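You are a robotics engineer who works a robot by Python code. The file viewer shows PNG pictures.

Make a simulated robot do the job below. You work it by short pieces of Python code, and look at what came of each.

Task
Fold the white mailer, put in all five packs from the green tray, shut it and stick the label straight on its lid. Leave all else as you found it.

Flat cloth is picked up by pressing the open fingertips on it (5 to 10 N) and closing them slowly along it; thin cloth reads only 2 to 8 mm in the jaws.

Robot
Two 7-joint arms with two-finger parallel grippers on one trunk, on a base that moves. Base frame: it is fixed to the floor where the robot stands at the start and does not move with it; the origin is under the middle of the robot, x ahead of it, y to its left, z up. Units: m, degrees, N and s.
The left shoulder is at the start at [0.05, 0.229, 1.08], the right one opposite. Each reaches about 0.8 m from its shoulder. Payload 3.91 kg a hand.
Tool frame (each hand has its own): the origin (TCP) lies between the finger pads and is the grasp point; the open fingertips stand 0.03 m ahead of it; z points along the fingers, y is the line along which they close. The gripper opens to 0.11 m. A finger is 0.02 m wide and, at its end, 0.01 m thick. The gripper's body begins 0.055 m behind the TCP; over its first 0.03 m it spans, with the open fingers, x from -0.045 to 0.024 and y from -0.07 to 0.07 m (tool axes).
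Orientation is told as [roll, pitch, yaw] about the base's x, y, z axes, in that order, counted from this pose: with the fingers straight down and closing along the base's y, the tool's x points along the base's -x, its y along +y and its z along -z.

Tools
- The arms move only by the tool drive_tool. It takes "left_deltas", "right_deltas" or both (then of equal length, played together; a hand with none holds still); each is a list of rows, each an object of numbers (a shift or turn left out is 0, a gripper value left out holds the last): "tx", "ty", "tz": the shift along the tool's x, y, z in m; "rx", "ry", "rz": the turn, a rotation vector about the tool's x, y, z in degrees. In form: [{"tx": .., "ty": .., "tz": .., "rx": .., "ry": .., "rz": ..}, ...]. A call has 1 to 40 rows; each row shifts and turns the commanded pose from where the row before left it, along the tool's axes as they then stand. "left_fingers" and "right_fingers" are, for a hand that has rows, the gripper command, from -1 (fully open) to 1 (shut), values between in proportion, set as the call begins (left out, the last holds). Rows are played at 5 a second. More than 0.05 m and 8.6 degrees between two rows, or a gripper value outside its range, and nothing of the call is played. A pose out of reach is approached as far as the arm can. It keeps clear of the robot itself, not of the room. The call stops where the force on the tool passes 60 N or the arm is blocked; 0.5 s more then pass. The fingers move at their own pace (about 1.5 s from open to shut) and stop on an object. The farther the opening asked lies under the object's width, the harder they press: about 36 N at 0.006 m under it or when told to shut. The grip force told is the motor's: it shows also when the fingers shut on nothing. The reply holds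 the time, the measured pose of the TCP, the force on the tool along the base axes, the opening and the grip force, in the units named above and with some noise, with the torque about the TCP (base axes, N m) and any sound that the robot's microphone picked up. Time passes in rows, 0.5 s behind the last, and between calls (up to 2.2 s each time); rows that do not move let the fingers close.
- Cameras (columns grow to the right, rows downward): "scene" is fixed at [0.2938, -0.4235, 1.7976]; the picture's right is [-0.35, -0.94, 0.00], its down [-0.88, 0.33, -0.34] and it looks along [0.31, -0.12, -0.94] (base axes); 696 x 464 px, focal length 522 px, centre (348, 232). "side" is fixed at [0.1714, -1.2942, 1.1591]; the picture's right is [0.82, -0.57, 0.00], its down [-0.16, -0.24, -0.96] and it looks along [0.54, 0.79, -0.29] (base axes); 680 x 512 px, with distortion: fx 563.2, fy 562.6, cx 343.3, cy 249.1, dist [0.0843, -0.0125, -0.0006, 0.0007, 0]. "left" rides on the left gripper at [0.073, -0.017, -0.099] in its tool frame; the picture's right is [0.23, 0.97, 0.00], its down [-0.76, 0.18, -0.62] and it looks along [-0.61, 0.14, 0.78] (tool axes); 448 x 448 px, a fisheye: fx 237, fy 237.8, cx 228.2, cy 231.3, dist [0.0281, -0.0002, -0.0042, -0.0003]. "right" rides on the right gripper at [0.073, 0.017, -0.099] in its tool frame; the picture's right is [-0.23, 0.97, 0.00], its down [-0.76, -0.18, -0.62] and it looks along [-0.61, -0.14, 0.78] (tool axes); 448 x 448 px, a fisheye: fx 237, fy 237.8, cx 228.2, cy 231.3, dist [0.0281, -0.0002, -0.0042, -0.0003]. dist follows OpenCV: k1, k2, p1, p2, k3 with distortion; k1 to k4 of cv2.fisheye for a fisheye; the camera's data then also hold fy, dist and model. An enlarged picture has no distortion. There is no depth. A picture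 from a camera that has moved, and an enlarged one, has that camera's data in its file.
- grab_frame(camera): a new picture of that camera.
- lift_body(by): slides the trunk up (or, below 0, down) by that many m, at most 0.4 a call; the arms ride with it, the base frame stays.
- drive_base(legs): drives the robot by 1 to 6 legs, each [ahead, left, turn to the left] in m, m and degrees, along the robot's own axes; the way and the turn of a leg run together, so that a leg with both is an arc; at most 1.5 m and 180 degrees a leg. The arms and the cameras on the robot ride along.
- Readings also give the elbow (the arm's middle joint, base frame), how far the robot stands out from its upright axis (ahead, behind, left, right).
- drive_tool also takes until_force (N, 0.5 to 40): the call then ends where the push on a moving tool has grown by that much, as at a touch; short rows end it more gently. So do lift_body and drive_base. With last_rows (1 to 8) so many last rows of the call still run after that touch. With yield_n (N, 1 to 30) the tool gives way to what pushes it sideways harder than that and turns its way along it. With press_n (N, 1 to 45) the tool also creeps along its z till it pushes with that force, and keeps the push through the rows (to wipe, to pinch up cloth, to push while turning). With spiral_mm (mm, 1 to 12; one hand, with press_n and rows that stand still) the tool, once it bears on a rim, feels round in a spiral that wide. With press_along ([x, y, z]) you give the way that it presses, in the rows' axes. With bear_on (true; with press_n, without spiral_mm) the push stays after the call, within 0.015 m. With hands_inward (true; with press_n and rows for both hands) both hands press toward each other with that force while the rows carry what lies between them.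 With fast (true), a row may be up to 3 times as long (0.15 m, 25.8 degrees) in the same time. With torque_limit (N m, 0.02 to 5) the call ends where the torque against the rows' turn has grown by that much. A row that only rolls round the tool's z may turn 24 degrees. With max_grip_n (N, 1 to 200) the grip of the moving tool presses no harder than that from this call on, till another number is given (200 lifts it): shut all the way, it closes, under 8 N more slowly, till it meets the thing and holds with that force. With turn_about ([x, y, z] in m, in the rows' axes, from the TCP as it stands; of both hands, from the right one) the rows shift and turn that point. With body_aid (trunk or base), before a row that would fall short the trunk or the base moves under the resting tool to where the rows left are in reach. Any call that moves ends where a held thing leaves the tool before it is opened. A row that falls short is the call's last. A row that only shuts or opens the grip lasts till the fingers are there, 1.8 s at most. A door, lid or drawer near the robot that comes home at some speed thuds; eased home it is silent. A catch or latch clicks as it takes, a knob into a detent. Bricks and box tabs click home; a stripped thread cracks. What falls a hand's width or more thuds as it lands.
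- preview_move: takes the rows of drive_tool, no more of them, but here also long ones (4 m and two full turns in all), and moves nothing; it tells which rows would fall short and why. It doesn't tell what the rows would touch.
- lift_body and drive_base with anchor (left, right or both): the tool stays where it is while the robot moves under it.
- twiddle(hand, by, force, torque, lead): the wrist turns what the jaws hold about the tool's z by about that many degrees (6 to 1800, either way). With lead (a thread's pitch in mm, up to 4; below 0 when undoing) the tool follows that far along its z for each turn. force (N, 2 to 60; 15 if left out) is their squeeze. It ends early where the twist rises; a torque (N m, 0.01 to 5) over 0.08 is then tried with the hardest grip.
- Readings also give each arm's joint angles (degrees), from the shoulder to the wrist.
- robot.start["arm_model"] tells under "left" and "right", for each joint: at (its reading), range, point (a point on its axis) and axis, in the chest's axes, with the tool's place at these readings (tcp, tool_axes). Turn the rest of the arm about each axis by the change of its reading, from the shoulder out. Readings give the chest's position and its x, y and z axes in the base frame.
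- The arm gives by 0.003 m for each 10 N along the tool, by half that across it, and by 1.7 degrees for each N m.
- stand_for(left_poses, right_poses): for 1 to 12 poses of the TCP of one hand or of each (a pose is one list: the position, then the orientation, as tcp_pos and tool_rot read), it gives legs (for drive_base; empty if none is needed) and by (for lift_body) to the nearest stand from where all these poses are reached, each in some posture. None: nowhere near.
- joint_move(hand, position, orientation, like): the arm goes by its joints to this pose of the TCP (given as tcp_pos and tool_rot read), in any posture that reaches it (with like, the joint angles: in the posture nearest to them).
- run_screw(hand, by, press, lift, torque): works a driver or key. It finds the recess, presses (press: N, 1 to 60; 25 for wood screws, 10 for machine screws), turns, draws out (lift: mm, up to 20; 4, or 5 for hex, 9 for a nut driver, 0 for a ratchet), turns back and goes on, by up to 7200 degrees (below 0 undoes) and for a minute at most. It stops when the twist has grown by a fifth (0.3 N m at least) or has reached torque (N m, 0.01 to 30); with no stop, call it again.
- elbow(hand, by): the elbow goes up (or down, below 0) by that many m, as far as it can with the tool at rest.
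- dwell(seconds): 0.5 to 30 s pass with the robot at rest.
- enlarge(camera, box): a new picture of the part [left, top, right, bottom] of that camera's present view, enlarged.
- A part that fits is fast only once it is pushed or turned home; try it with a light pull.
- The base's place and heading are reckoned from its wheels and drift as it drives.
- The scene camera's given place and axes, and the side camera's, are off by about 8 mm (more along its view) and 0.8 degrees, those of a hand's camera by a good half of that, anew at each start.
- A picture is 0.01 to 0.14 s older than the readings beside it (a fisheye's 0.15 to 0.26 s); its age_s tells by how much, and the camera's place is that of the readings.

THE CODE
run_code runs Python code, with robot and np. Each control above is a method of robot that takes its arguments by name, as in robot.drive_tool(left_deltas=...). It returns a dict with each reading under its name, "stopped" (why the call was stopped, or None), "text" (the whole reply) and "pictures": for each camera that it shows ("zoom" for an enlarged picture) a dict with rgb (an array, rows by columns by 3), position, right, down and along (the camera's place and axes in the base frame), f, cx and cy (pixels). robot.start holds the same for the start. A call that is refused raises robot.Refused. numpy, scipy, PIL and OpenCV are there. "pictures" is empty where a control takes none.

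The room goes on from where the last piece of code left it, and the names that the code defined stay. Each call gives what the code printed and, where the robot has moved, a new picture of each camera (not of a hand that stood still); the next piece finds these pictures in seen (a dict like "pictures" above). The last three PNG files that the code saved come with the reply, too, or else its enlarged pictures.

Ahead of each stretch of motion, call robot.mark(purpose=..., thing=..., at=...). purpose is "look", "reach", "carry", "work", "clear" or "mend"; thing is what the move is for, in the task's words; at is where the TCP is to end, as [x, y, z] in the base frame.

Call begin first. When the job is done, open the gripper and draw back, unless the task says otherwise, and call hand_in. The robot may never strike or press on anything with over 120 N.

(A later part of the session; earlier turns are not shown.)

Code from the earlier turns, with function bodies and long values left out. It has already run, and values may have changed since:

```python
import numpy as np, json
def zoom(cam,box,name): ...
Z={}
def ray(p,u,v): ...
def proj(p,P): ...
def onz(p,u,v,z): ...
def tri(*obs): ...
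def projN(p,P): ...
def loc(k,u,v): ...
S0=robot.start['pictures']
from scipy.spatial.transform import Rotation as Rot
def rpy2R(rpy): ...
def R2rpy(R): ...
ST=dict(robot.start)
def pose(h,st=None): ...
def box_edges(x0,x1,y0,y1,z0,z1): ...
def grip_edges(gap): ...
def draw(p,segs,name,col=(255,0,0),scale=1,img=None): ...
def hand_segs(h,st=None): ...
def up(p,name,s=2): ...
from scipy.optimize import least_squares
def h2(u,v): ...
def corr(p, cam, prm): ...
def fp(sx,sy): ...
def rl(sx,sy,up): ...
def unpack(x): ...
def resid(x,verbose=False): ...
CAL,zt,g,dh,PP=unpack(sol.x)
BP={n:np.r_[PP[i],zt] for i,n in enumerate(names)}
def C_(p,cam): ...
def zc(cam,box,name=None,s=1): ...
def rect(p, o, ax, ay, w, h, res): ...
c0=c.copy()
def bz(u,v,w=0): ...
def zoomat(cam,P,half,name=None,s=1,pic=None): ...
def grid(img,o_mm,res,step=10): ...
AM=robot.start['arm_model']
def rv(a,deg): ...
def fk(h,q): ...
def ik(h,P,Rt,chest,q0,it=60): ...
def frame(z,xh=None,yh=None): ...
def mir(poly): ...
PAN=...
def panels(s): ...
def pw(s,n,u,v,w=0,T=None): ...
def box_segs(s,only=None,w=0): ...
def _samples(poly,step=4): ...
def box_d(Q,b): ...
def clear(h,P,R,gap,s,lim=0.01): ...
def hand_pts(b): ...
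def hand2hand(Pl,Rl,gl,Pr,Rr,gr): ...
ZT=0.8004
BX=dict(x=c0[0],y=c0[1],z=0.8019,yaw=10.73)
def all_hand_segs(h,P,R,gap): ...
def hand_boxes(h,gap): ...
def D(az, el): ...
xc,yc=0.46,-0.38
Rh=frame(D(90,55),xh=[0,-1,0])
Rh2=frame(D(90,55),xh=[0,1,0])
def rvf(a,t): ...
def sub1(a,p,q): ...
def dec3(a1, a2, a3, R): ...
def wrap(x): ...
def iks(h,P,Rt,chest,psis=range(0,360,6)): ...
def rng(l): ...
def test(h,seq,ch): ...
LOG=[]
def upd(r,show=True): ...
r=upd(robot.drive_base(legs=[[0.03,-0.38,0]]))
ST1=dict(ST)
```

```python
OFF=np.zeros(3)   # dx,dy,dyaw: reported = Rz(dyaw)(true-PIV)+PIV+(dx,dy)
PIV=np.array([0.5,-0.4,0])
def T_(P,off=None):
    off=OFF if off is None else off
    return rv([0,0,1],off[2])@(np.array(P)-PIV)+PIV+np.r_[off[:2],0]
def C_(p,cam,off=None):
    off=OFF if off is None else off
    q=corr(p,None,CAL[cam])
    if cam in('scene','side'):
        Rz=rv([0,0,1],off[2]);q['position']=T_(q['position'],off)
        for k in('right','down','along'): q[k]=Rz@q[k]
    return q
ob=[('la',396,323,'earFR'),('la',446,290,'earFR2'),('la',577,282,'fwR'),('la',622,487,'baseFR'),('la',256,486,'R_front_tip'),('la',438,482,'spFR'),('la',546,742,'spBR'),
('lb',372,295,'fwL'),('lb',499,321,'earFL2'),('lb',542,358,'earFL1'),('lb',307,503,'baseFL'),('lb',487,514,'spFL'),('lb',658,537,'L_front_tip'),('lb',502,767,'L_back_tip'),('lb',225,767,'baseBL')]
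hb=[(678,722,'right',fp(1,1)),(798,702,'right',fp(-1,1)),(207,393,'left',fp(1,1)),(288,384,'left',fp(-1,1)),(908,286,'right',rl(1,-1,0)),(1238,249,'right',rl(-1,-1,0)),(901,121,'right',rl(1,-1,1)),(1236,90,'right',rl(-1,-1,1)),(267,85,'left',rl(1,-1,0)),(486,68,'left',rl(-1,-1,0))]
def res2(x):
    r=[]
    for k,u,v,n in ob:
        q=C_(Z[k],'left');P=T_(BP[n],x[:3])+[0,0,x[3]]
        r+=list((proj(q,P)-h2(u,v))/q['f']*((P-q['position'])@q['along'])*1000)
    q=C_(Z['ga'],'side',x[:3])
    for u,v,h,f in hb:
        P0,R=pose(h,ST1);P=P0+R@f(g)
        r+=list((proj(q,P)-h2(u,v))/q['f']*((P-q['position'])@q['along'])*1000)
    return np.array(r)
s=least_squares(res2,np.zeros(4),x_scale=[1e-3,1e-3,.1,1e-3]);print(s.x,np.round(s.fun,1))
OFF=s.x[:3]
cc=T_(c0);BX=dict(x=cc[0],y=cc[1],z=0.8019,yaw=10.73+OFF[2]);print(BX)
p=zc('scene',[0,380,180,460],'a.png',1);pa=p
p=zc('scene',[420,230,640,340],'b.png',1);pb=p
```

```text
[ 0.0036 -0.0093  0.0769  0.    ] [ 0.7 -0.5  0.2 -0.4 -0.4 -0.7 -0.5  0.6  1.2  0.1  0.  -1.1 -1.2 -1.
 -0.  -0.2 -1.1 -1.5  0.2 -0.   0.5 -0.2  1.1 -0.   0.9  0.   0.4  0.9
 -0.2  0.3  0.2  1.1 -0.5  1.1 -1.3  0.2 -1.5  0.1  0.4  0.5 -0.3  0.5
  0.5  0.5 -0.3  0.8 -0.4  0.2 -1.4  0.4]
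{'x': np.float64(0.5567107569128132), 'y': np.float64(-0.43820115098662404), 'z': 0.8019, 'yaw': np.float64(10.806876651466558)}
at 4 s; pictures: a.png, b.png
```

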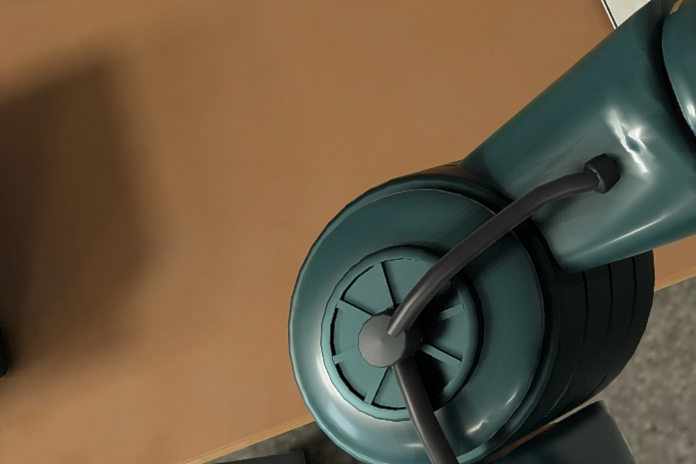

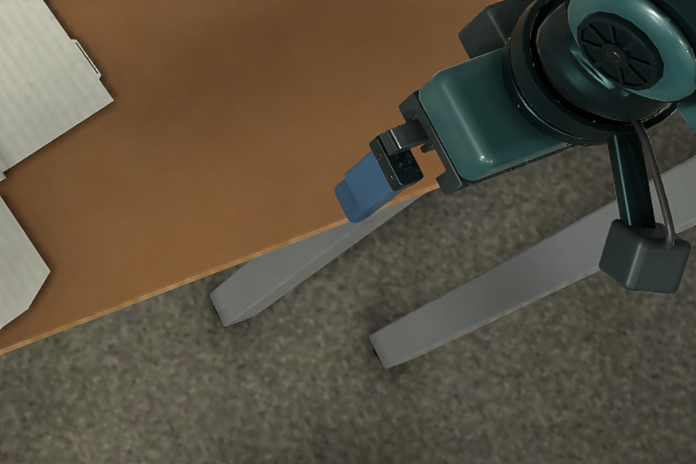

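```python
e=[onz(pb,0,349,ZT),onz(pb,300,236,ZT),onz(pa,176,463,ZT),onz(pa,300,416,ZT)];print(np.array(e))
pf=np.polyfit([p[1] for p in e],[p[0] for p in e],1);XE=np.polyval(pf,-.39);EYAW=-np.degrees(pf[0]);print(XE,EYAW)
from scipy.spatial.transform import Slerp
from scipy.ndimage import gaussian_filter1d
def ang(Ra,Rb): return np.degrees(Rot.from_matrix(Ra.T@Rb).magnitude())
def densify(keys,v,w,rnd=0):
    ts=[0]
    for (Pa,Ra),(Pb,Rb) in zip(keys,keys[1:]): ts.append(ts[-1]+max(np.linalg.norm(np.array(Pb)-Pa)/v,ang(Ra,Rb)/w,1e-4))
    tt=np.linspace(0,ts[-1],400);Pk=np.array([k[0] for k in keys],float)
    P=np.array([np.interp(tt,ts,Pk[:,i]) for i in range(3)]).T
    Q=Slerp(ts,Rot.from_matrix([k[1] for k in keys]))(tt).as_quat()
    for i in range(1,len(Q)):
        if Q[i]@Q[i-1]<0: Q[i]*=-1
    if rnd:
        sg=rnd/ts[-1]*400;n=399
        def sm(A):
            Ap=np.vstack([2*A[0]-A[1:][::-1],A,2*A[-1]-A[:-1][::-1]]);return gaussian_filter1d(Ap,sg,axis=0)[n:n+400]
        P=sm(P);Q=sm(Q)
    return ts[-1],P,Q
def sample(keys,v=.03,w=7.5,rnd=0,n=None,ease=True):
    T,P,Q=densify(keys,v,w,rnd)
    n=n or int(np.ceil(T+(1 if ease else 0)))
    wt=np.ones(n)
    if ease and n>2: wt[0]=wt[-1]=.5
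    s=np.cumsum(wt)/wt.sum()*399;ix=np.arange(400)
    return [(np.array([np.interp(x,ix,P[:,i]) for i in range(3)]),Rot.from_quat([np.interp(x,ix,Q[:,i]) for i in range(4)]).as_matrix()) for x in s]
def to_rows(start,poses):
    P,R=start;rows=[]
    for Pn,Rn in poses:
        t=R.T@(Pn-P);r=Rot.from_matrix(R.T@Rn).as_rotvec(degrees=True)
        rows.append(dict(zip(('tx','ty','tz','rx','ry','rz'),map(float,np.r_[t,r]))));P,R=Pn,Rn
    return rows
CMD={h:pose(h) for h in('left','right')}
def gcmd(gap): return float(np.clip(1-2*gap/.11,-1,1))
def play(left=None,right=None,lg=None,rg=None,show=True,**kw):
    a={}
    n=max(len(left or []),len(right or []))
    for h,ps,g_ in(('left',left,lg),('right',right,rg)):
        if ps:
            ps=ps+[ps[-1]]*(n-len(ps));a[h+'_deltas']=to_rows(CMD[h],ps)
            if g_ is not None: a[h+'_fingers']=gcmd(g_)
    r=upd(robot.drive_tool(**a,**kw),show)
    for h,ps in(('left',left),('right',right)):
        if ps:
            P,R=pose(h)
            if show: print('  err',h,np.round((P-ps[-1][0])*1000,1),round(ang(R,ps[-1][1]),1))
            CMD[h]=(P,R) if (r['stopped'] or kw.get('press_n') or kw.get('until_force')) else ps[-1]
    return r
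def prev(left=None,right=None):
    a={};n=max(len(left or []),len(right or []))
    for h,ps in(('left',left),('right',right)):
        if ps: a[h+'_deltas']=to_rows(CMD[h],ps+[ps[-1]]*(n-len(ps)))
    print(robot.preview_move(**a)['text'])
def chest(): return np.array([*np.mean([l['chest position'][:2] for l in LOG[-1:] if 'chest position' in l],axis=0),ST['chest position'][2]])
def bestq(h,P,R,sg,psi=90):
    l=[s for s in iks(h,P,R,chest(),range(0,186,6)) if s[1][5]*sg>0 and s[1][1]<100]
    return min(l,key=lambda s:abs(s[0]-psi))[1]
def jm(h,P,R,like=None):
    kw={} if like is None else {'like':[float(x) for x in like]}
    r=upd(robot.joint_move(hand=h,position=[float(x) for x in P],orientation=[float(x) for x in R2rpy(R)],**kw))
    CMD[h]=(np.array(P,float),R); return r
def tcp_for(pt,R,off): return np.array(pt)-R@np.array(off)
# left waiting pose, right pre-press pose
RL=rv([0,-1,0],8)@frame(D(-65,5),xh=[1,0,0]);PL=np.array([.66,-.12,.935])
qL=bestq('left',PL,RL,1);print(qL)
Rhold=frame(D(90,60),xh=[0,-1,0]);EDGE=[.01,0,.03]
RR=rv([0,0,1],BX['yaw'])@Rhold;PRc=tcp_for(pw(BX,'base',-36,-60,1.5),RR,EDGE);PR=PRc+[0,0,.035]
qR=bestq('right',PR,RR,-1);print(qR,PR)
for h,q1 in(('left',qL),('right',qR)):
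    q0=np.array(ST[h+'_joint angles'])
    for t in np.linspace(0,1,9):
        p,R,pp,_=fk(h,q0+(q1-q0)*t);print(h,np.round(p+chest(),3),np.round(R[:,2],2),np.round(pp[3]+chest(),2))
```

```text
[[ 0.418  -0.6164  0.8004]
 [ 0.4186 -0.8172  0.8004]
 [ 0.4147  0.0959  0.8004]
 [ 0.415   0.0395  0.8004]]
0.41685877736929133 0.24472849242870442
[ 69.7187  49.918  -81.0514  55.8689  -1.217   59.3303 -23.5234]
[ 84.4986  40.3396 -90.2679  86.7774 111.7207 -69.3413 -59.8634] [ 0.5338 -0.5101  0.8694]
left [ 0.444 -0.462  1.   ] [ 0. -0. -1.] [ 0.39 -0.17  1.13]
left [ 0.456 -0.446  0.987] [-0.21 -0.16 -0.96] [ 0.39 -0.14  1.11]
left [ 0.472 -0.428  0.979] [-0.36 -0.35 -0.86] [ 0.39 -0.11  1.09]
left [ 0.495 -0.406  0.976] [-0.43 -0.55 -0.72] [ 0.38 -0.08  1.07]
left [ 0.526 -0.376  0.973] [-0.4  -0.74 -0.54] [ 0.37 -0.05  1.05]
left [ 0.562 -0.335  0.969] [-0.27 -0.89 -0.37] [ 0.35 -0.02  1.04]
left [ 0.6   -0.279  0.962] [-0.08 -0.97 -0.22] [0.33 0.01 1.03]
left [ 0.635 -0.207  0.95 ] [ 0.17 -0.98 -0.1 ] [0.31 0.04 1.02]
left [ 0.66  -0.12   0.935] [ 0.43 -0.9  -0.03] [0.29 0.06 1.01]
right [ 0.401 -0.837  1.02 ] [-0.  0. -1.] [ 0.11 -0.91  1.19]
right [ 0.4   -0.85   0.983] [ 0.04  0.17 -0.98] [ 0.1  -0.93  1.14]
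right [ 0.412 -0.839  0.941] [ 0.07  0.33 -0.94] [ 0.1  -0.93  1.09]
right [ 0.434 -0.805  0.905] [ 0.08  0.47 -0.88] [ 0.12 -0.93  1.05]
right [ 0.461 -0.752  0.879] [ 0.06  0.57 -0.82] [ 0.16 -0.92  1.02]
right [ 0.488 -0.688  0.865] [ 0.01  0.62 -0.78] [ 0.2 -0.9  1. ]
right [ 0.509 -0.62   0.862] [-0.04  0.63 -0.77] [ 0.25 -0.87  1.  ]
right [ 0.524 -0.559  0.865] [-0.09  0.59 -0.81] [ 0.29 -0.84  1.02]
right [ 0.534 -0.51   0.869] [-0.09  0.49 -0.87] [ 0.33 -0.81  1.06]
at 4 s; pictures: none, as the robot has not moved
```

```python
robot.mark(purpose='reach',thing="white mailer's lid flap",at=PL.tolist())
jm('left',PL,RL,qL)
robot.mark(purpose='reach',thing="white mailer's base",at=PRc.tolist())
jm('right',PR,RR,qR)
r=play(right=sample([CMD['right'],(PRc-[0,0,.006],RR)],v=.005,ease=False),rg=.062,until_force=4)
P,R=pose('right');print('edge z',(P+R@EDGE))
```

```text
t 6.5 stopped: None
  left [0.6601, -0.1203, 0.935] [88.3, 9.5, -154.8] F [0.5, 0.2, 0.2] M [0.02, 0.04, 0.02] gap 0.1099 0.1 q [70.3, 49.4, -81.7, 55.2, -0.9, 59.6, -23.4]
  right [0.4019, -0.8352, 1.0199] [-0.1, 0.0, 0.1] F [-0.2, 0.5, -1.0] M [-0.01, 0.0, 0.05] gap 0.1101 0.0 q [-4.1, 109.7, 13.1, 104.5, 111.3, -93.2, 18.0]
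t 10.1 stopped: None
  left [0.6591, -0.1203, 0.9369] [88.4, 9.7, -154.8] F [0.1, 0.2, -0.2] M [0.02, -0.03, -0.01] gap 0.1099 0.0 q [70.0, 49.2, -81.6, 55.0, -0.9, 59.8, -23.9]
  right [0.5349, -0.5107, 0.8699] [0.0, -29.8, 100.8] F [0.0, -0.1, -0.1] M [-0.01, -0.01, -0.01] gap 0.1101 0.1 q [83.1, 40.6, -88.4, 87.0, 110.3, -70.2, -59.3]
t 12.6 stopped: stopped in row 9 (right hand): the force on the tool changed by as much as was asked; the commanded pose now lies on the row's line, as far along as the tool got
  left [0.6591, -0.1203, 0.937] [88.4, 9.7, -154.8] F [0.3, -0.1, 0.5] M [0.01, 0.01, 0.02] gap 0.1099 0.0 q [70.0, 49.2, -81.6, 55.0, -0.9, 59.8, -23.9]
  right [0.5336, -0.5106, 0.8343] [0.0, -29.8, 100.8] F [0.7, -0.1, 1.0] M [0.03, 0.05, -0.02] gap 0.0625 0.2 q [79.1, 40.0, -88.8, 85.7, 108.0, -67.4, -61.2]
  > right joints allow a turn about the tool's z of: [260.0, -110.0]
  > stopped in row 9 (right hand): the force on the tool changed by as much as was asked; the commanded pose now lies on the row's line, as far along as the tool got
  err right [-0.2 -0.5  5.9] 0.2
edge z [ 0.5324 -0.5045  0.8033]
at 13 s; pictures: scene, right, left, side
```

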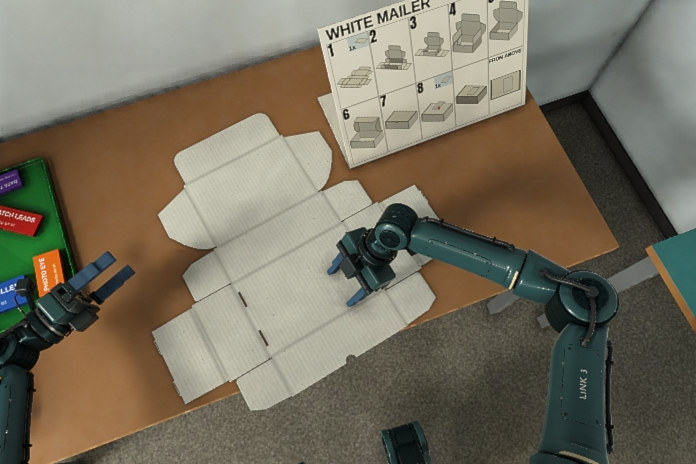

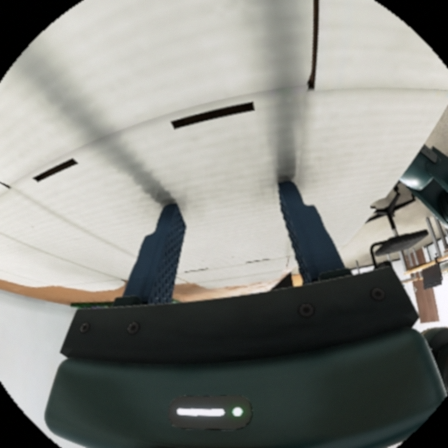

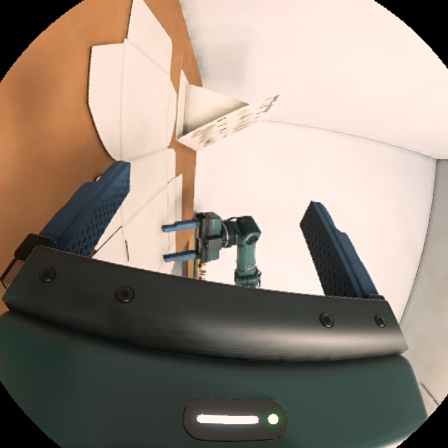

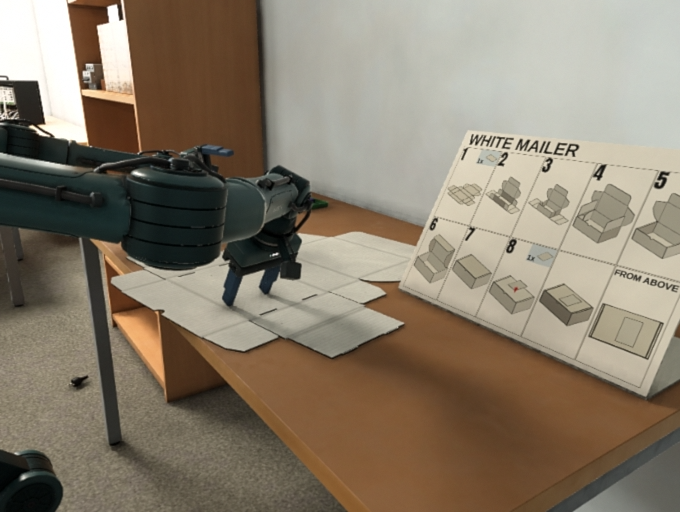

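```python
B0=dict(BX);B1=dict(x=XE+.048,y=-.389,z=.8019,yaw=EYAW)
def lerp(a,b,t): return {k:a.get(k,0)*(1-t)+b.get(k,0)*t for k in set(a)|set(b)}
def Tb(s): return panels(s)['base']
def ride(Pose,s0,s1,n='base'):
    R0_,t0=panels(s0)[n];R1_,t1=panels(s1)[n];Rd=R1_@R0_.T
    return Rd@(Pose[0]-t0)+t1,Rd@Pose[1]
for t in np.linspace(0,1,6):
    s=lerp(B0,B1,t);print(np.round(pw(s,'fR',290,-190),3),np.round(pw(s,'eBR',146,-201),3),np.round(pw(s,'iL',75,297),3))
start=(PRc.copy(),RR);CMD['right']=start
keys=[ride(start,B0,lerp(B0,B1,t)) for t in np.linspace(0,1,6)]
ps=[start]*2+sample(keys,v=.012)
prev(right=ps)
robot.mark(purpose='work',thing='white mailer',at=keys[-1][0].tolist())
r=play(right=ps,press_n=10,press_along=(RR.T@[0,0,-1]).tolist())
draw(C_(robot.grab_frame(camera='scene')['pictures']['scene'],'scene'),box_segs(B1,w=1.5),'a.png',scale=2)
```

```text
[ 0.877 -0.57   0.802] [ 0.738 -0.608  0.802] [ 0.575 -0.132  0.802]
[ 0.854 -0.572  0.802] [ 0.713 -0.605  0.802] [ 0.568 -0.123  0.802]
[ 0.83  -0.574  0.802] [ 0.688 -0.601  0.802] [ 0.56  -0.115  0.802]
[ 0.806 -0.576  0.802] [ 0.663 -0.598  0.802] [ 0.553 -0.107  0.802]
[ 0.781 -0.577  0.802] [ 0.637 -0.594  0.802] [ 0.546 -0.099  0.802]
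[ 0.756 -0.578  0.802] [ 0.612 -0.589  0.802] [ 0.539 -0.092  0.802]
every row is in reach
t 15.7 stopped: None
  left [0.659, -0.1203, 0.9371] [88.4, 9.7, -154.8] F [-0.4, -0.6, 0.3] M [-0.01, 0.02, -0.01] gap 0.1099 0.0 q [70.0, 49.2, -81.6, 55.0, -0.9, 59.8, -23.9]
  right [0.4306, -0.4556, 0.8326] [-0.7, -30.2, 90.4] F [2.3, -2.7, 7.8] M [-0.05, -0.18, -0.09] gap 0.0625 0.8 q [78.1, 45.2, -92.1, 114.8, 89.2, -55.6, -23.7]
  > right joints allow a turn about the tool's z of: [190.0, -140.0]
  err right [ 1.5 -0.1 -1.8] 0.7
at 16 s; pictures: scene, right, side, a.png
```

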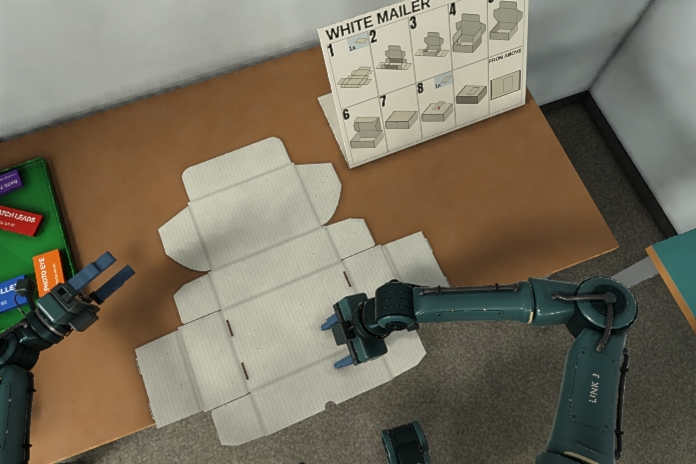

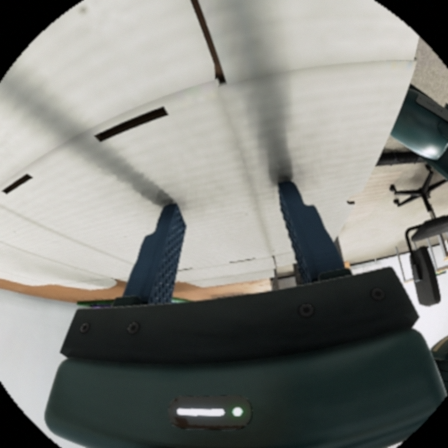

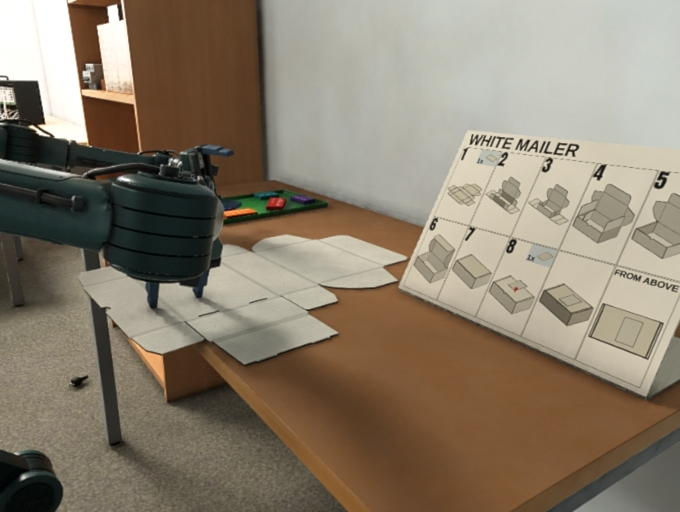

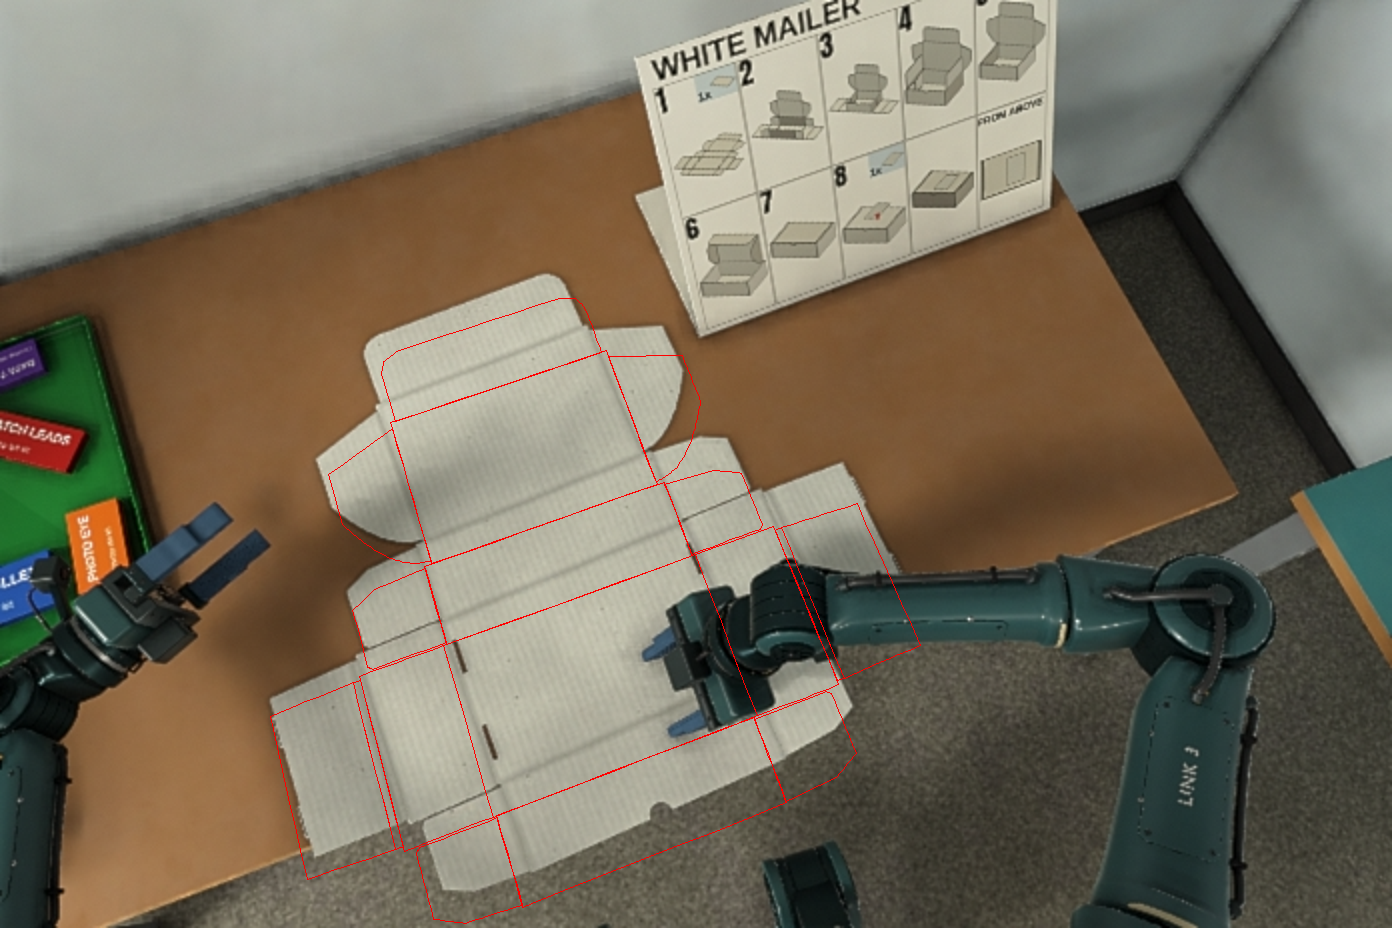

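```python
def fit(obs,s,free,prior=None,verbose=True):
    # obs: (picture,u,v,panel,pu,pv[,w])
    sc_=np.array([1e-3 if k in 'xyz' else 1. for k in free])
    def rs(x):
        t=dict(s);t.update({k:s.get(k,0)+x[i]*sc_[i] for i,k in enumerate(free)});T=panels(t);r=[]
        for o in obs:
            q=o[0];P=pw(t,*o[3:],T=T) if len(o)>6 else pw(t,*o[3:],0,T)
            r+=list((proj(q,P)-o[1:3])/q['f']*np.linalg.norm(P-q['position'])*1000)
        return np.r_[r,x*0.02]
    so_=least_squares(rs,np.zeros(len(free)),loss='soft_l1',f_scale=1.5)
    t=dict(s);t.update({k:float(s.get(k,0)+so_.x[i]*sc_[i]) for i,k in enumerate(free)})
    if verbose: print({k:round(t[k],4) for k in free},np.round(so_.fun[:-len(free)],1))
    return t
q=C_(seen['scene'],'scene')
def O2(q,L): return [(q,*h2(l[0],l[1]),*l[2:]) for l in L]
BX=fit(O2(q,[(270,698,'iL',75.5,297.5,1.5),(313,857,'iL',-75.5,297.5,1.5),(843,463,'iR',75.5,-297.5,1.5),(316,459,'fL',290,190,1.5),(664,325,'fR',290,-190,1.5),(442,888,'eFL',-145.7,201,1.5),(500,786,'base',-83,125,1.5),(441,621,'base',83,125,1.5),(682,520,'base',83,-125,1.5)]),B1,['x','y','yaw'])
def in_base(P,s=None):
    R,t=panels(s or BX)['base'];return np.round(R.T@(P-t)*1000,1)
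P,R=pose('right')
for sg in(1,-1): print(in_base(P+R@[.01,sg*.036,.03]),P+R@[.01,sg*.036,.03])
print(in_base(np.array([XE,-.45,.8])),XE)
zoomat('right',pw(BX,'base',-60,-70),90,'a.png',2)
zoomat('side',pw(BX,'base',-60,-70),70,'b.png',1)
```

```text
{'x': 0.4956, 'y': -0.3952, 'yaw': 2.9765} [-0.4  0.3  1.3 -0.5 -1.1  0.2  0.9 -0.5 -1.5  1.4  0.   0.8 -0.3 -0.7
  1.1 -1.7 -0.2  1.1]
[-103.3  -48.6   -0.6] [ 0.3949 -0.4492  0.8013]
[-31.4 -52.3   0.1] [ 0.4669 -0.4491  0.802 ]
[-81.5 -50.6  -1.9] 0.41685877736929133
at 16 s; pictures: a.png, b.png
```

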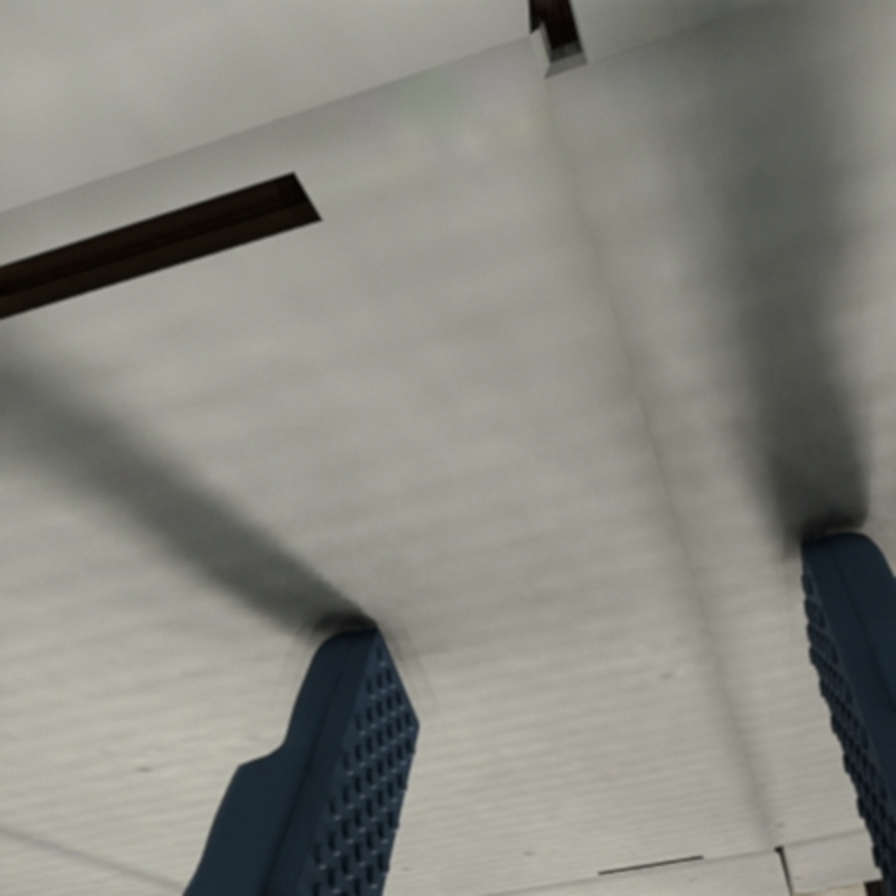

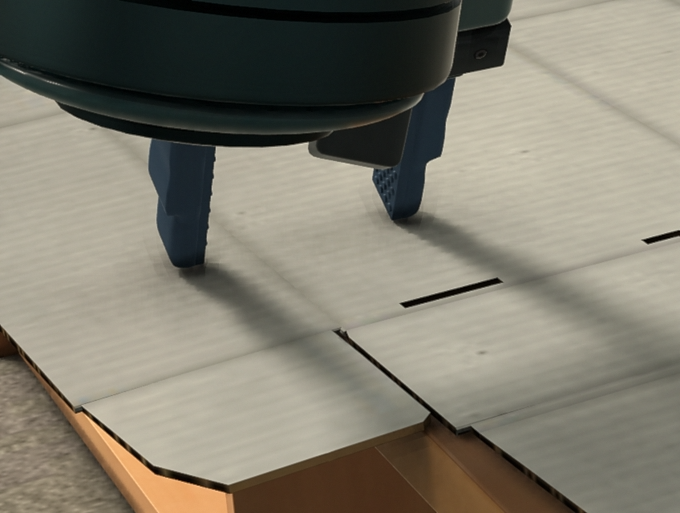

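```python
B0=dict(BX)
RR=rv([0,0,1],BX['yaw'])@Rhold;PRc=tcp_for(pw(BX,'base',-33,-55,1.5),RR,EDGE)
P,R=pose('right');CMD['right']=(P-[0,0,.0015],R)
robot.mark(purpose='mend',thing='white mailer',at=PRc.tolist())
play(right=sample([CMD['right'],(P+[0,0,.009],R),(PRc+[0,0,.008],RR),(PRc,RR)],v=.014,rnd=.25))
start=(PRc.copy(),RR);CMD['right']=start
keys=[ride(start,B0,lerp(B0,B1,t)) for t in np.linspace(0,1,3)]
robot.mark(purpose='work',thing='white mailer',at=keys[-1][0].tolist())
r=play(right=[start]*3+sample(keys,v=.005),press_n=15,press_along=(RR.T@[0,0,-1]).tolist())
draw(C_(robot.grab_frame(camera='scene')['pictures']['scene'],'scene'),box_segs(B1,w=1.5),'a.png',scale=2)
```

```text
t 17.2 stopped: None
  left [0.659, -0.1201, 0.9373] [88.4, 9.7, -154.8] F [-0.7, -0.7, 0.3] M [-0.02, -0.01, 0.0] gap 0.1099 0.2 q [70.0, 49.3, -81.6, 55.1, -0.9, 59.7, -23.9]
  right [0.4633, -0.4582, 0.8351] [0.7, -29.7, 92.9] F [0.2, 1.4, 0.7] M [0.02, -0.06, 0.02] gap 0.0622 0.0 q [78.0, 41.7, -90.1, 105.5, 95.9, -59.4, -33.9]
  > right joints allow a turn about the tool's z of: [210.0, -130.0]
  err right [-2.5  0.   0.7] 0.7
t 19.9 stopped: None
  left [0.6587, -0.1205, 0.9374] [88.4, 9.7, -154.8] F [-0.2, -0.2, 0.2] M [0.0, -0.01, 0.01] gap 0.1099 0.0 q [70.0, 49.2, -81.6, 55.0, -0.9, 59.8, -23.9]
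  right [0.4333, -0.4508, 0.834] [0.0, -30.1, 90.3] F [4.7, -2.3, 13.8] M [-0.03, -0.04, 0.09] gap 0.0623 0.5 q [77.3, 43.9, -90.9, 113.7, 89.3, -56.8, -23.8]
  > right joints allow a turn about the tool's z of: [190.0, -140.0]
  err right [ 1.2 -0.3 -0.4] 0.1
at 20 s; pictures: scene, right, side, a.png
```

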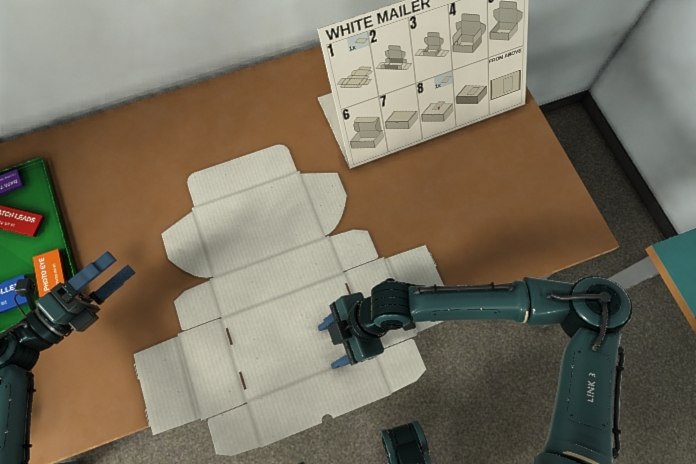

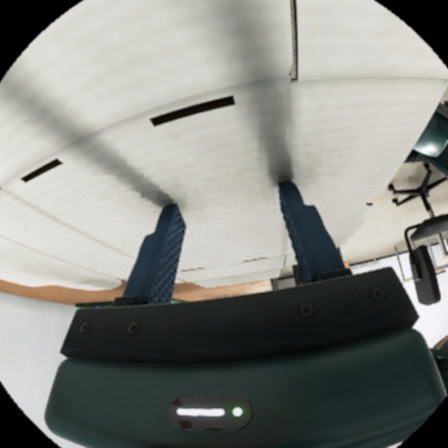

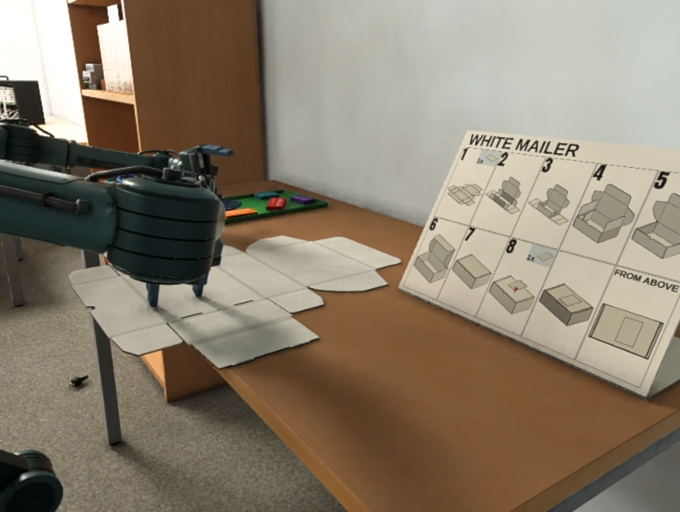

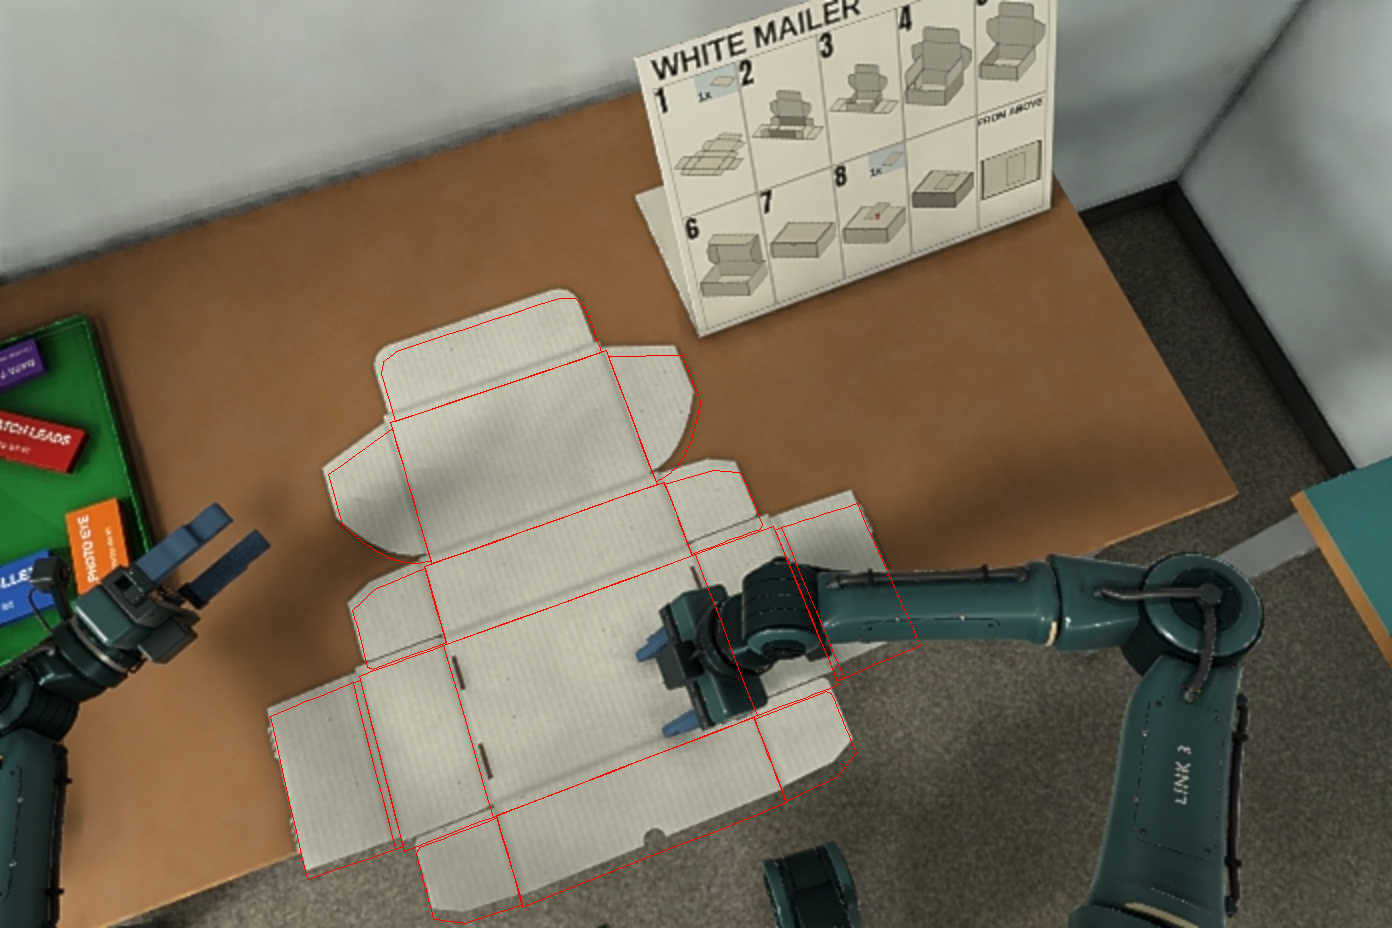

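```python
from scipy.ndimage import map_coordinates, gaussian_filter
from matplotlib.path import Path as MPath
```

```text
Traceback (most recent call last):
  File "code26", line 3, in <module>
    from matplotlib.path import Path as MPath
ModuleNotFoundError: No module named 'matplotlib'
at 20 s; pictures: none, as the robot has not moved
```

```python
from scipy.ndimage import map_coordinates, gaussian_filter
def inpoly(poly,U):
    poly=np.array(poly,float);a=poly;b=np.roll(poly,-1,0)
    cr=(b[:,0]-a[:,0])[None]*(U[:,1:2]-a[:,1][None])-(b[:,1]-a[:,1])[None]*(U[:,0:1]-a[:,0][None])
    return (cr>0).all(1)|(cr<0).all(1)
def hits(s,o,P,skip,T,any_depth=False):
    Dv=P-o;hit=np.zeros(len(P),bool)
    for n in PAN:
        if n==skip: continue
        R,t=T[n];ol=(o-t)@R;dl=Dv@R;lam=-ol[2]/(dl[:,2]+1e-12);U=(ol+lam[:,None]*dl)[:,:2]*1000
        hit|=inpoly(PAN[n][3],U)&(lam>0)&(any_depth|(lam<1-.004/np.linalg.norm(Dv,axis=1)))
    return hit
def hand_hits(o,P):
    hit=np.zeros(len(P),bool)
    for h in('left','right'):
        P0,R=pose(h);ol=(o-P0)@R;dl=(P-o)@R+1e-12
        for k,b in hand_boxes(h,ST[h+'_finger_gap']).items():
            lo=np.array(b[0::2])-.003;hi=np.array(b[1::2])+.003
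            if ((ol>lo-.01)&(ol<hi+.01)).all(): continue
            t1=(lo-ol)/dl;t2=(hi-ol)/dl;tn=np.minimum(t1,t2).max(1);tf=np.maximum(t1,t2).min(1)
            hit|=(tn<tf)&(tn>0)
        _,_,pp,_=fk(h,ST[h+'_joint angles']);pp=pp+chest()
        for a,b,rad in((pp[1],pp[3],.065),(pp[3],pp[5],.055)):
            for X in np.linspace(a,b,14):
                d=(P-o)/np.linalg.norm(P-o,axis=1)[:,None];l=d@(X-o)
                if np.linalg.norm(X-o)>.12: hit|=(np.linalg.norm(o+l[:,None]*d-X,axis=1)<rad)&(l>0)
    return hit
def efit(pics,s,free,ranges=(10,6,3,2),only=None,sil=True,verbose=True):
    sc_=np.array([1e-3 if k in 'xyz' else 1. for k in free]);s=dict(s)
    G=[gaussian_filter(p['rgb'].min(2).astype(float),.8) for p in pics]
    for rg_ in ranges:
        T=panels(s);M=[]
        for p,Gi in zip(pics,G):
            o=p['position'];H,W=Gi.shape
            for n,(par,hp,ha,poly) in PAN.items():
                if only and n not in only: continue
                R,t=T[n];w=1.5*np.sign((o-t)@R[:,2]);poly=np.array(poly,float);cen=poly.mean(0)
                for i in range(len(poly)):
                    a,b=poly[i],poly[(i+1)%len(poly)];Ln=np.linalg.norm(b-a)
                    if Ln<9: continue
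                    U=np.linspace(a,b,int(Ln/6)+3)[1:-1];tg=(b-a)/Ln;nr=np.array([tg[1],-tg[0]]);nr*=np.sign(nr@(a-cen))
                    Lc=np.c_[U,np.full(len(U),w)]/1000;P=Lc@R.T+t;Po=P+R@np.r_[nr,0]*.005
                    ok=~hits(s,o,P,n,T)&~hits(s,o,Po,n,T,sil)&~hand_hits(o,P)&((P-o)@p['along']>.02)
                    uv=np.array(projN(p,P)).T;tv=np.array(projN(p,P+R@np.r_[tg,0]*.001)).T-uv;ov=np.array(projN(p,Po)).T-uv
                    for j in np.where(ok)[0]:
                        nv=np.array([tv[j,1],-tv[j,0]]);nv/=np.linalg.norm(nv)+1e-9;nv*=np.sign(nv@ov[j])
                        mpp=np.linalg.norm(P[j]-o)/p['f']*1000;k=max(2.,rg_/mpp);ts=np.arange(-k-1,k+1,.5)
                        xy=uv[j]+ts[:,None]*nv
                        if xy.min()<1 or xy[:,0].max()>W-2 or xy[:,1].max()>H-2: continue
                        gr=-np.gradient(map_coordinates(Gi,[xy[:,1],xy[:,0]],order=1));m=gr[1:-1].argmax()+1
                        if gr[m]<3: continue
                        M.append((p,n,Lc[j],xy[m],nv,mpp))
        def rs(x):
            t_=dict(s);t_.update({k:s.get(k,0)+x[i]*sc_[i] for i,k in enumerate(free)});T2=panels(t_)
            return np.r_[[(np.array(projN(p,T2[n][0]@Lc+T2[n][1]))-xy)@nv*mpp for p,n,Lc,xy,nv,mpp in M],x*.05]
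        so_=least_squares(rs,np.zeros(len(free)),loss='cauchy',f_scale=max(.7,rg_/4),max_nfev=15)
        s.update({k:float(s.get(k,0)+so_.x[i]*sc_[i]) for i,k in enumerate(free)})
    if verbose:
        sd=np.sqrt(np.diag(np.linalg.inv(so_.jac.T@so_.jac)))
        print({k:(round(s[k],4 if k in 'xyz' else 1),round(float(sd[i]),1)) for i,k in enumerate(free)},'n',len(M),'med',np.round(np.median(np.abs(so_.fun[:len(M)])),2))
    return s
def grab(cam): return C_(robot.grab_frame(camera=cam)['pictures'][cam],cam)
def zs(cam,s,name=None,only=None,pad=8):
    q=C_(S0[cam],cam) if cam in('scene','side') else grab(cam)
    V=np.array([a for a,b in box_segs(s,only)]);u,v=projN(q,V);H,W=q['rgb'].shape[:2]
    return zc(cam,[max(0,u.min()-pad),max(0,v.min()-pad),min(W,u.max()+pad),min(H,v.max()+pad)],name)
def show(pics,s,names=('a.png','b.png','c.png'),scale=1,only=None):
    for p,n in zip(pics,names): draw(p,box_segs(s,only),n,scale=scale)
s0=dict(B1,x=.474,y=-.391,yaw=1)
pics=[zs('scene',s0),zs('side',s0)]
BX=efit(pics,s0,['x','y','yaw','F'])
P,R=pose('right')
for sg in(1,-1): print(in_base(P+R@[.01,sg*.036,.03]))
for y in(-.1,-.45,-.68): print(in_base(np.array([XE,y,.8])))
show(pics,BX)
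```

```text
{'x': (0.4763, 0.1), 'y': (-0.3883, 0.1), 'yaw': (0.9, 0.0), 'F': (-1.6, 0.4)} n 660 med 0.32
[-80.  -55.    1.1]
[ -8.  -55.8   1.1]
[-54.8 289.3  -1.9]
[-60.5 -60.7  -1.9]
[ -64.2 -290.7   -1.9]
at 20 s; pictures: a.png, b.png
```

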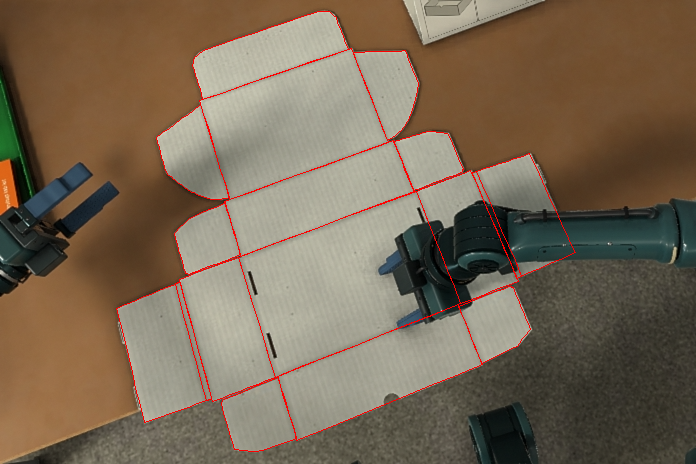

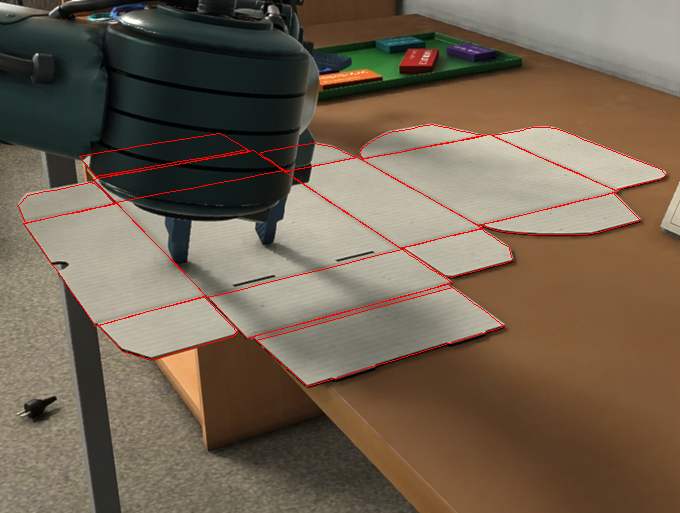

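```python
start=pose('right');CMD['right']=start
ey_=rv([0,0,1],EYAW)@[0,1,0];EP=np.array([XE,-.39,ZT])
def about(Pose,pt,axis,deg):
    Rr=rv(axis,deg);return Rr@(Pose[0]-pt)+pt,Rr@Pose[1]
k1=(start[0]+[-.011,0,0],start[1])
ps=sample([start,k1],v=.005,ease=False)
arc=[]
for a in np.linspace(0,26,9):
    P,R=about(k1,EP,-ey_,a);arc.append((P+[0,0,.0015*min(1,a/6)],R))
ps+=sample(arc,w=3.5)
prev(right=ps)
robot.mark(purpose='work',thing='white mailer',at=ps[-1][0].tolist())
r=play(right=ps)
s0=dict(BX,x=BX['x']-.008);Pc,Rc=about((np.array([s0['x'],s0['y'],s0['z']]),np.eye(3)),EP,-ey_,26)
s0.update(x=Pc[0],z=Pc[2],pitch=26)
pics=[zs('scene',s0),zs('side',s0,pad=25),grab('left')]
show(pics,s0)
```

```text
every row is in reach
t 22.6 stopped: None
  left [0.66, -0.1203, 0.936] [88.4, 9.7, -154.8] F [-0.6, 0.0, 0.0] M [0.02, -0.01, -0.03] gap 0.1099 0.1 q [70.0, 49.2, -81.6, 55.0, -0.9, 59.8, -23.9]
  right [0.402, -0.4496, 0.8313] [-29.2, -26.9, 104.5] F [-0.4, -1.1, 8.2] M [0.0, 0.05, -0.04] gap 0.062 0.0 q [71.0, 49.2, -93.7, 133.2, 44.1, -53.8, -2.8]
  > right joints allow a turn about the tool's z of: [240.0, -230.0]
  err right [-5.   1.3 -3.1] 0.2
at 23 s; pictures: scene, right, side, a.png, b.png, c.png
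```

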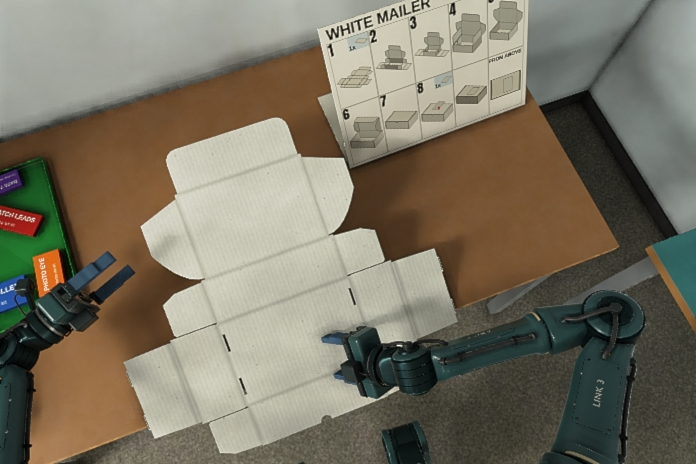

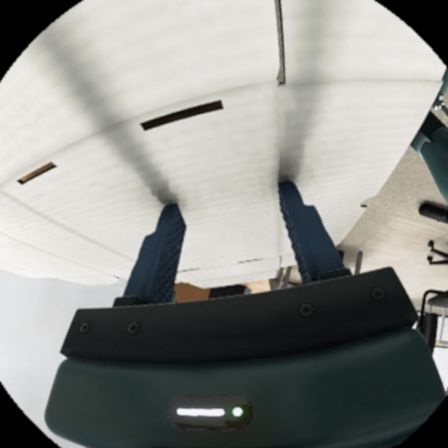

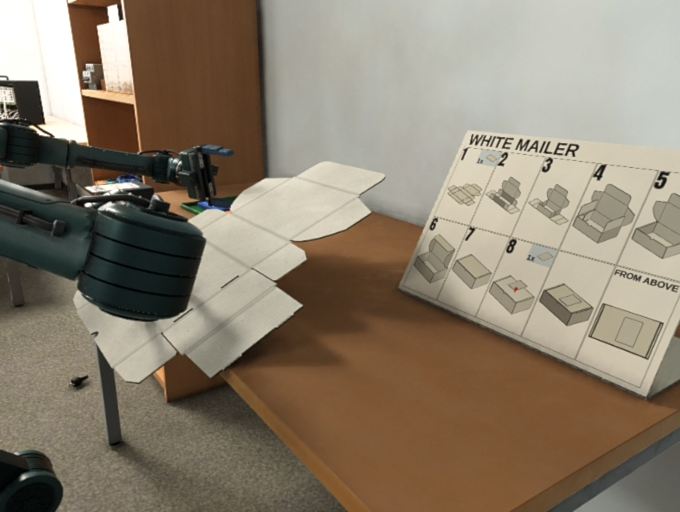

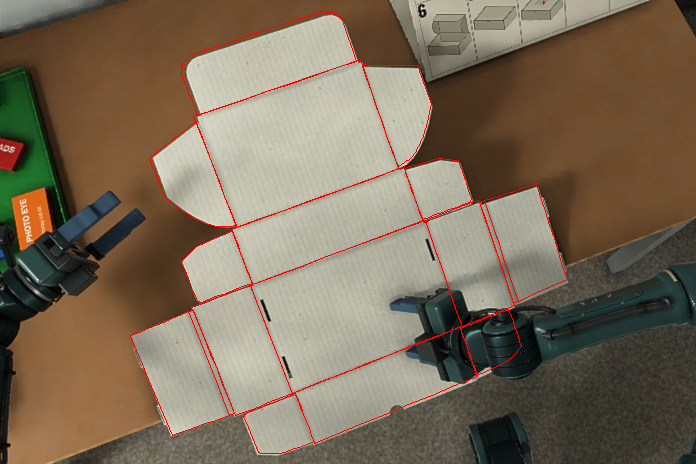

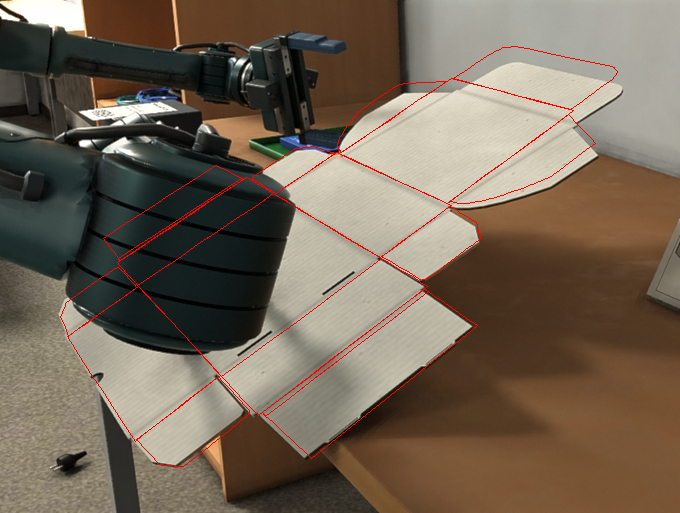

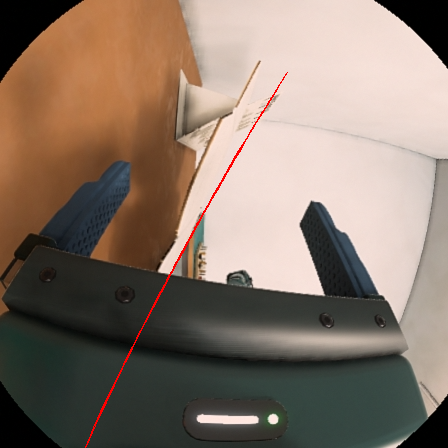

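```python
s0.update(B=-2,lid=-3)
BT=efit(pics[:2],s0,['x','y','z','yaw','pitch','B','lid','F','oL','oR','T','fL','fR'])
P,R=pose('right')
for sg in(1,-1): print(in_base(P+R@[.01,sg*.036,.03],BT))
print(in_base(np.array([XE,-.45,ZT]),BT))
print(pw(BT,'fL',255,160))
show(pics,BT)
print(fk('right',ST['right_joint angles'])[0]+chest(),ST['chest position'],[l['chest position'] for l in LOG])
```

```text
{'x': (0.4611, 0.2), 'y': (-0.3872, 0.1), 'z': (0.8243, 0.5), 'yaw': (0.4, 0.0), 'pitch': (25.8, 0.2), 'B': (-3.1, 0.7), 'lid': (-0.5, 0.7), 'F': (-0.8, 0.6), 'oL': (0.2, 0.3), 'oR': (-0.1, 0.2), 'T': (-0.6, 0.5), 'fL': (0.7, 0.3), 'fR': (-0.1, 0.3)} n 629 med 0.27
[-86.5 -55.5   1.3]
[-14.5 -55.6   1.2]
[-50.6 -62.5  -2.1]
[ 0.6936 -0.2257  0.9266]
[ 0.4021 -0.4524  0.8315] [0.032, -0.3931, 1.0823] [[0.0335, -0.3926, 1.0805], [0.033, -0.3925, 1.0785], [0.0325, -0.3931, 1.0823], [0.0324, -0.393, 1.0823], [0.0323, -0.393, 1.0823], [0.0323, -0.393, 1.0824], [0.032, -0.3932, 1.0823], [0.032, -0.3931, 1.0823]]
at 23 s; pictures: a.png, b.png, c.png
```

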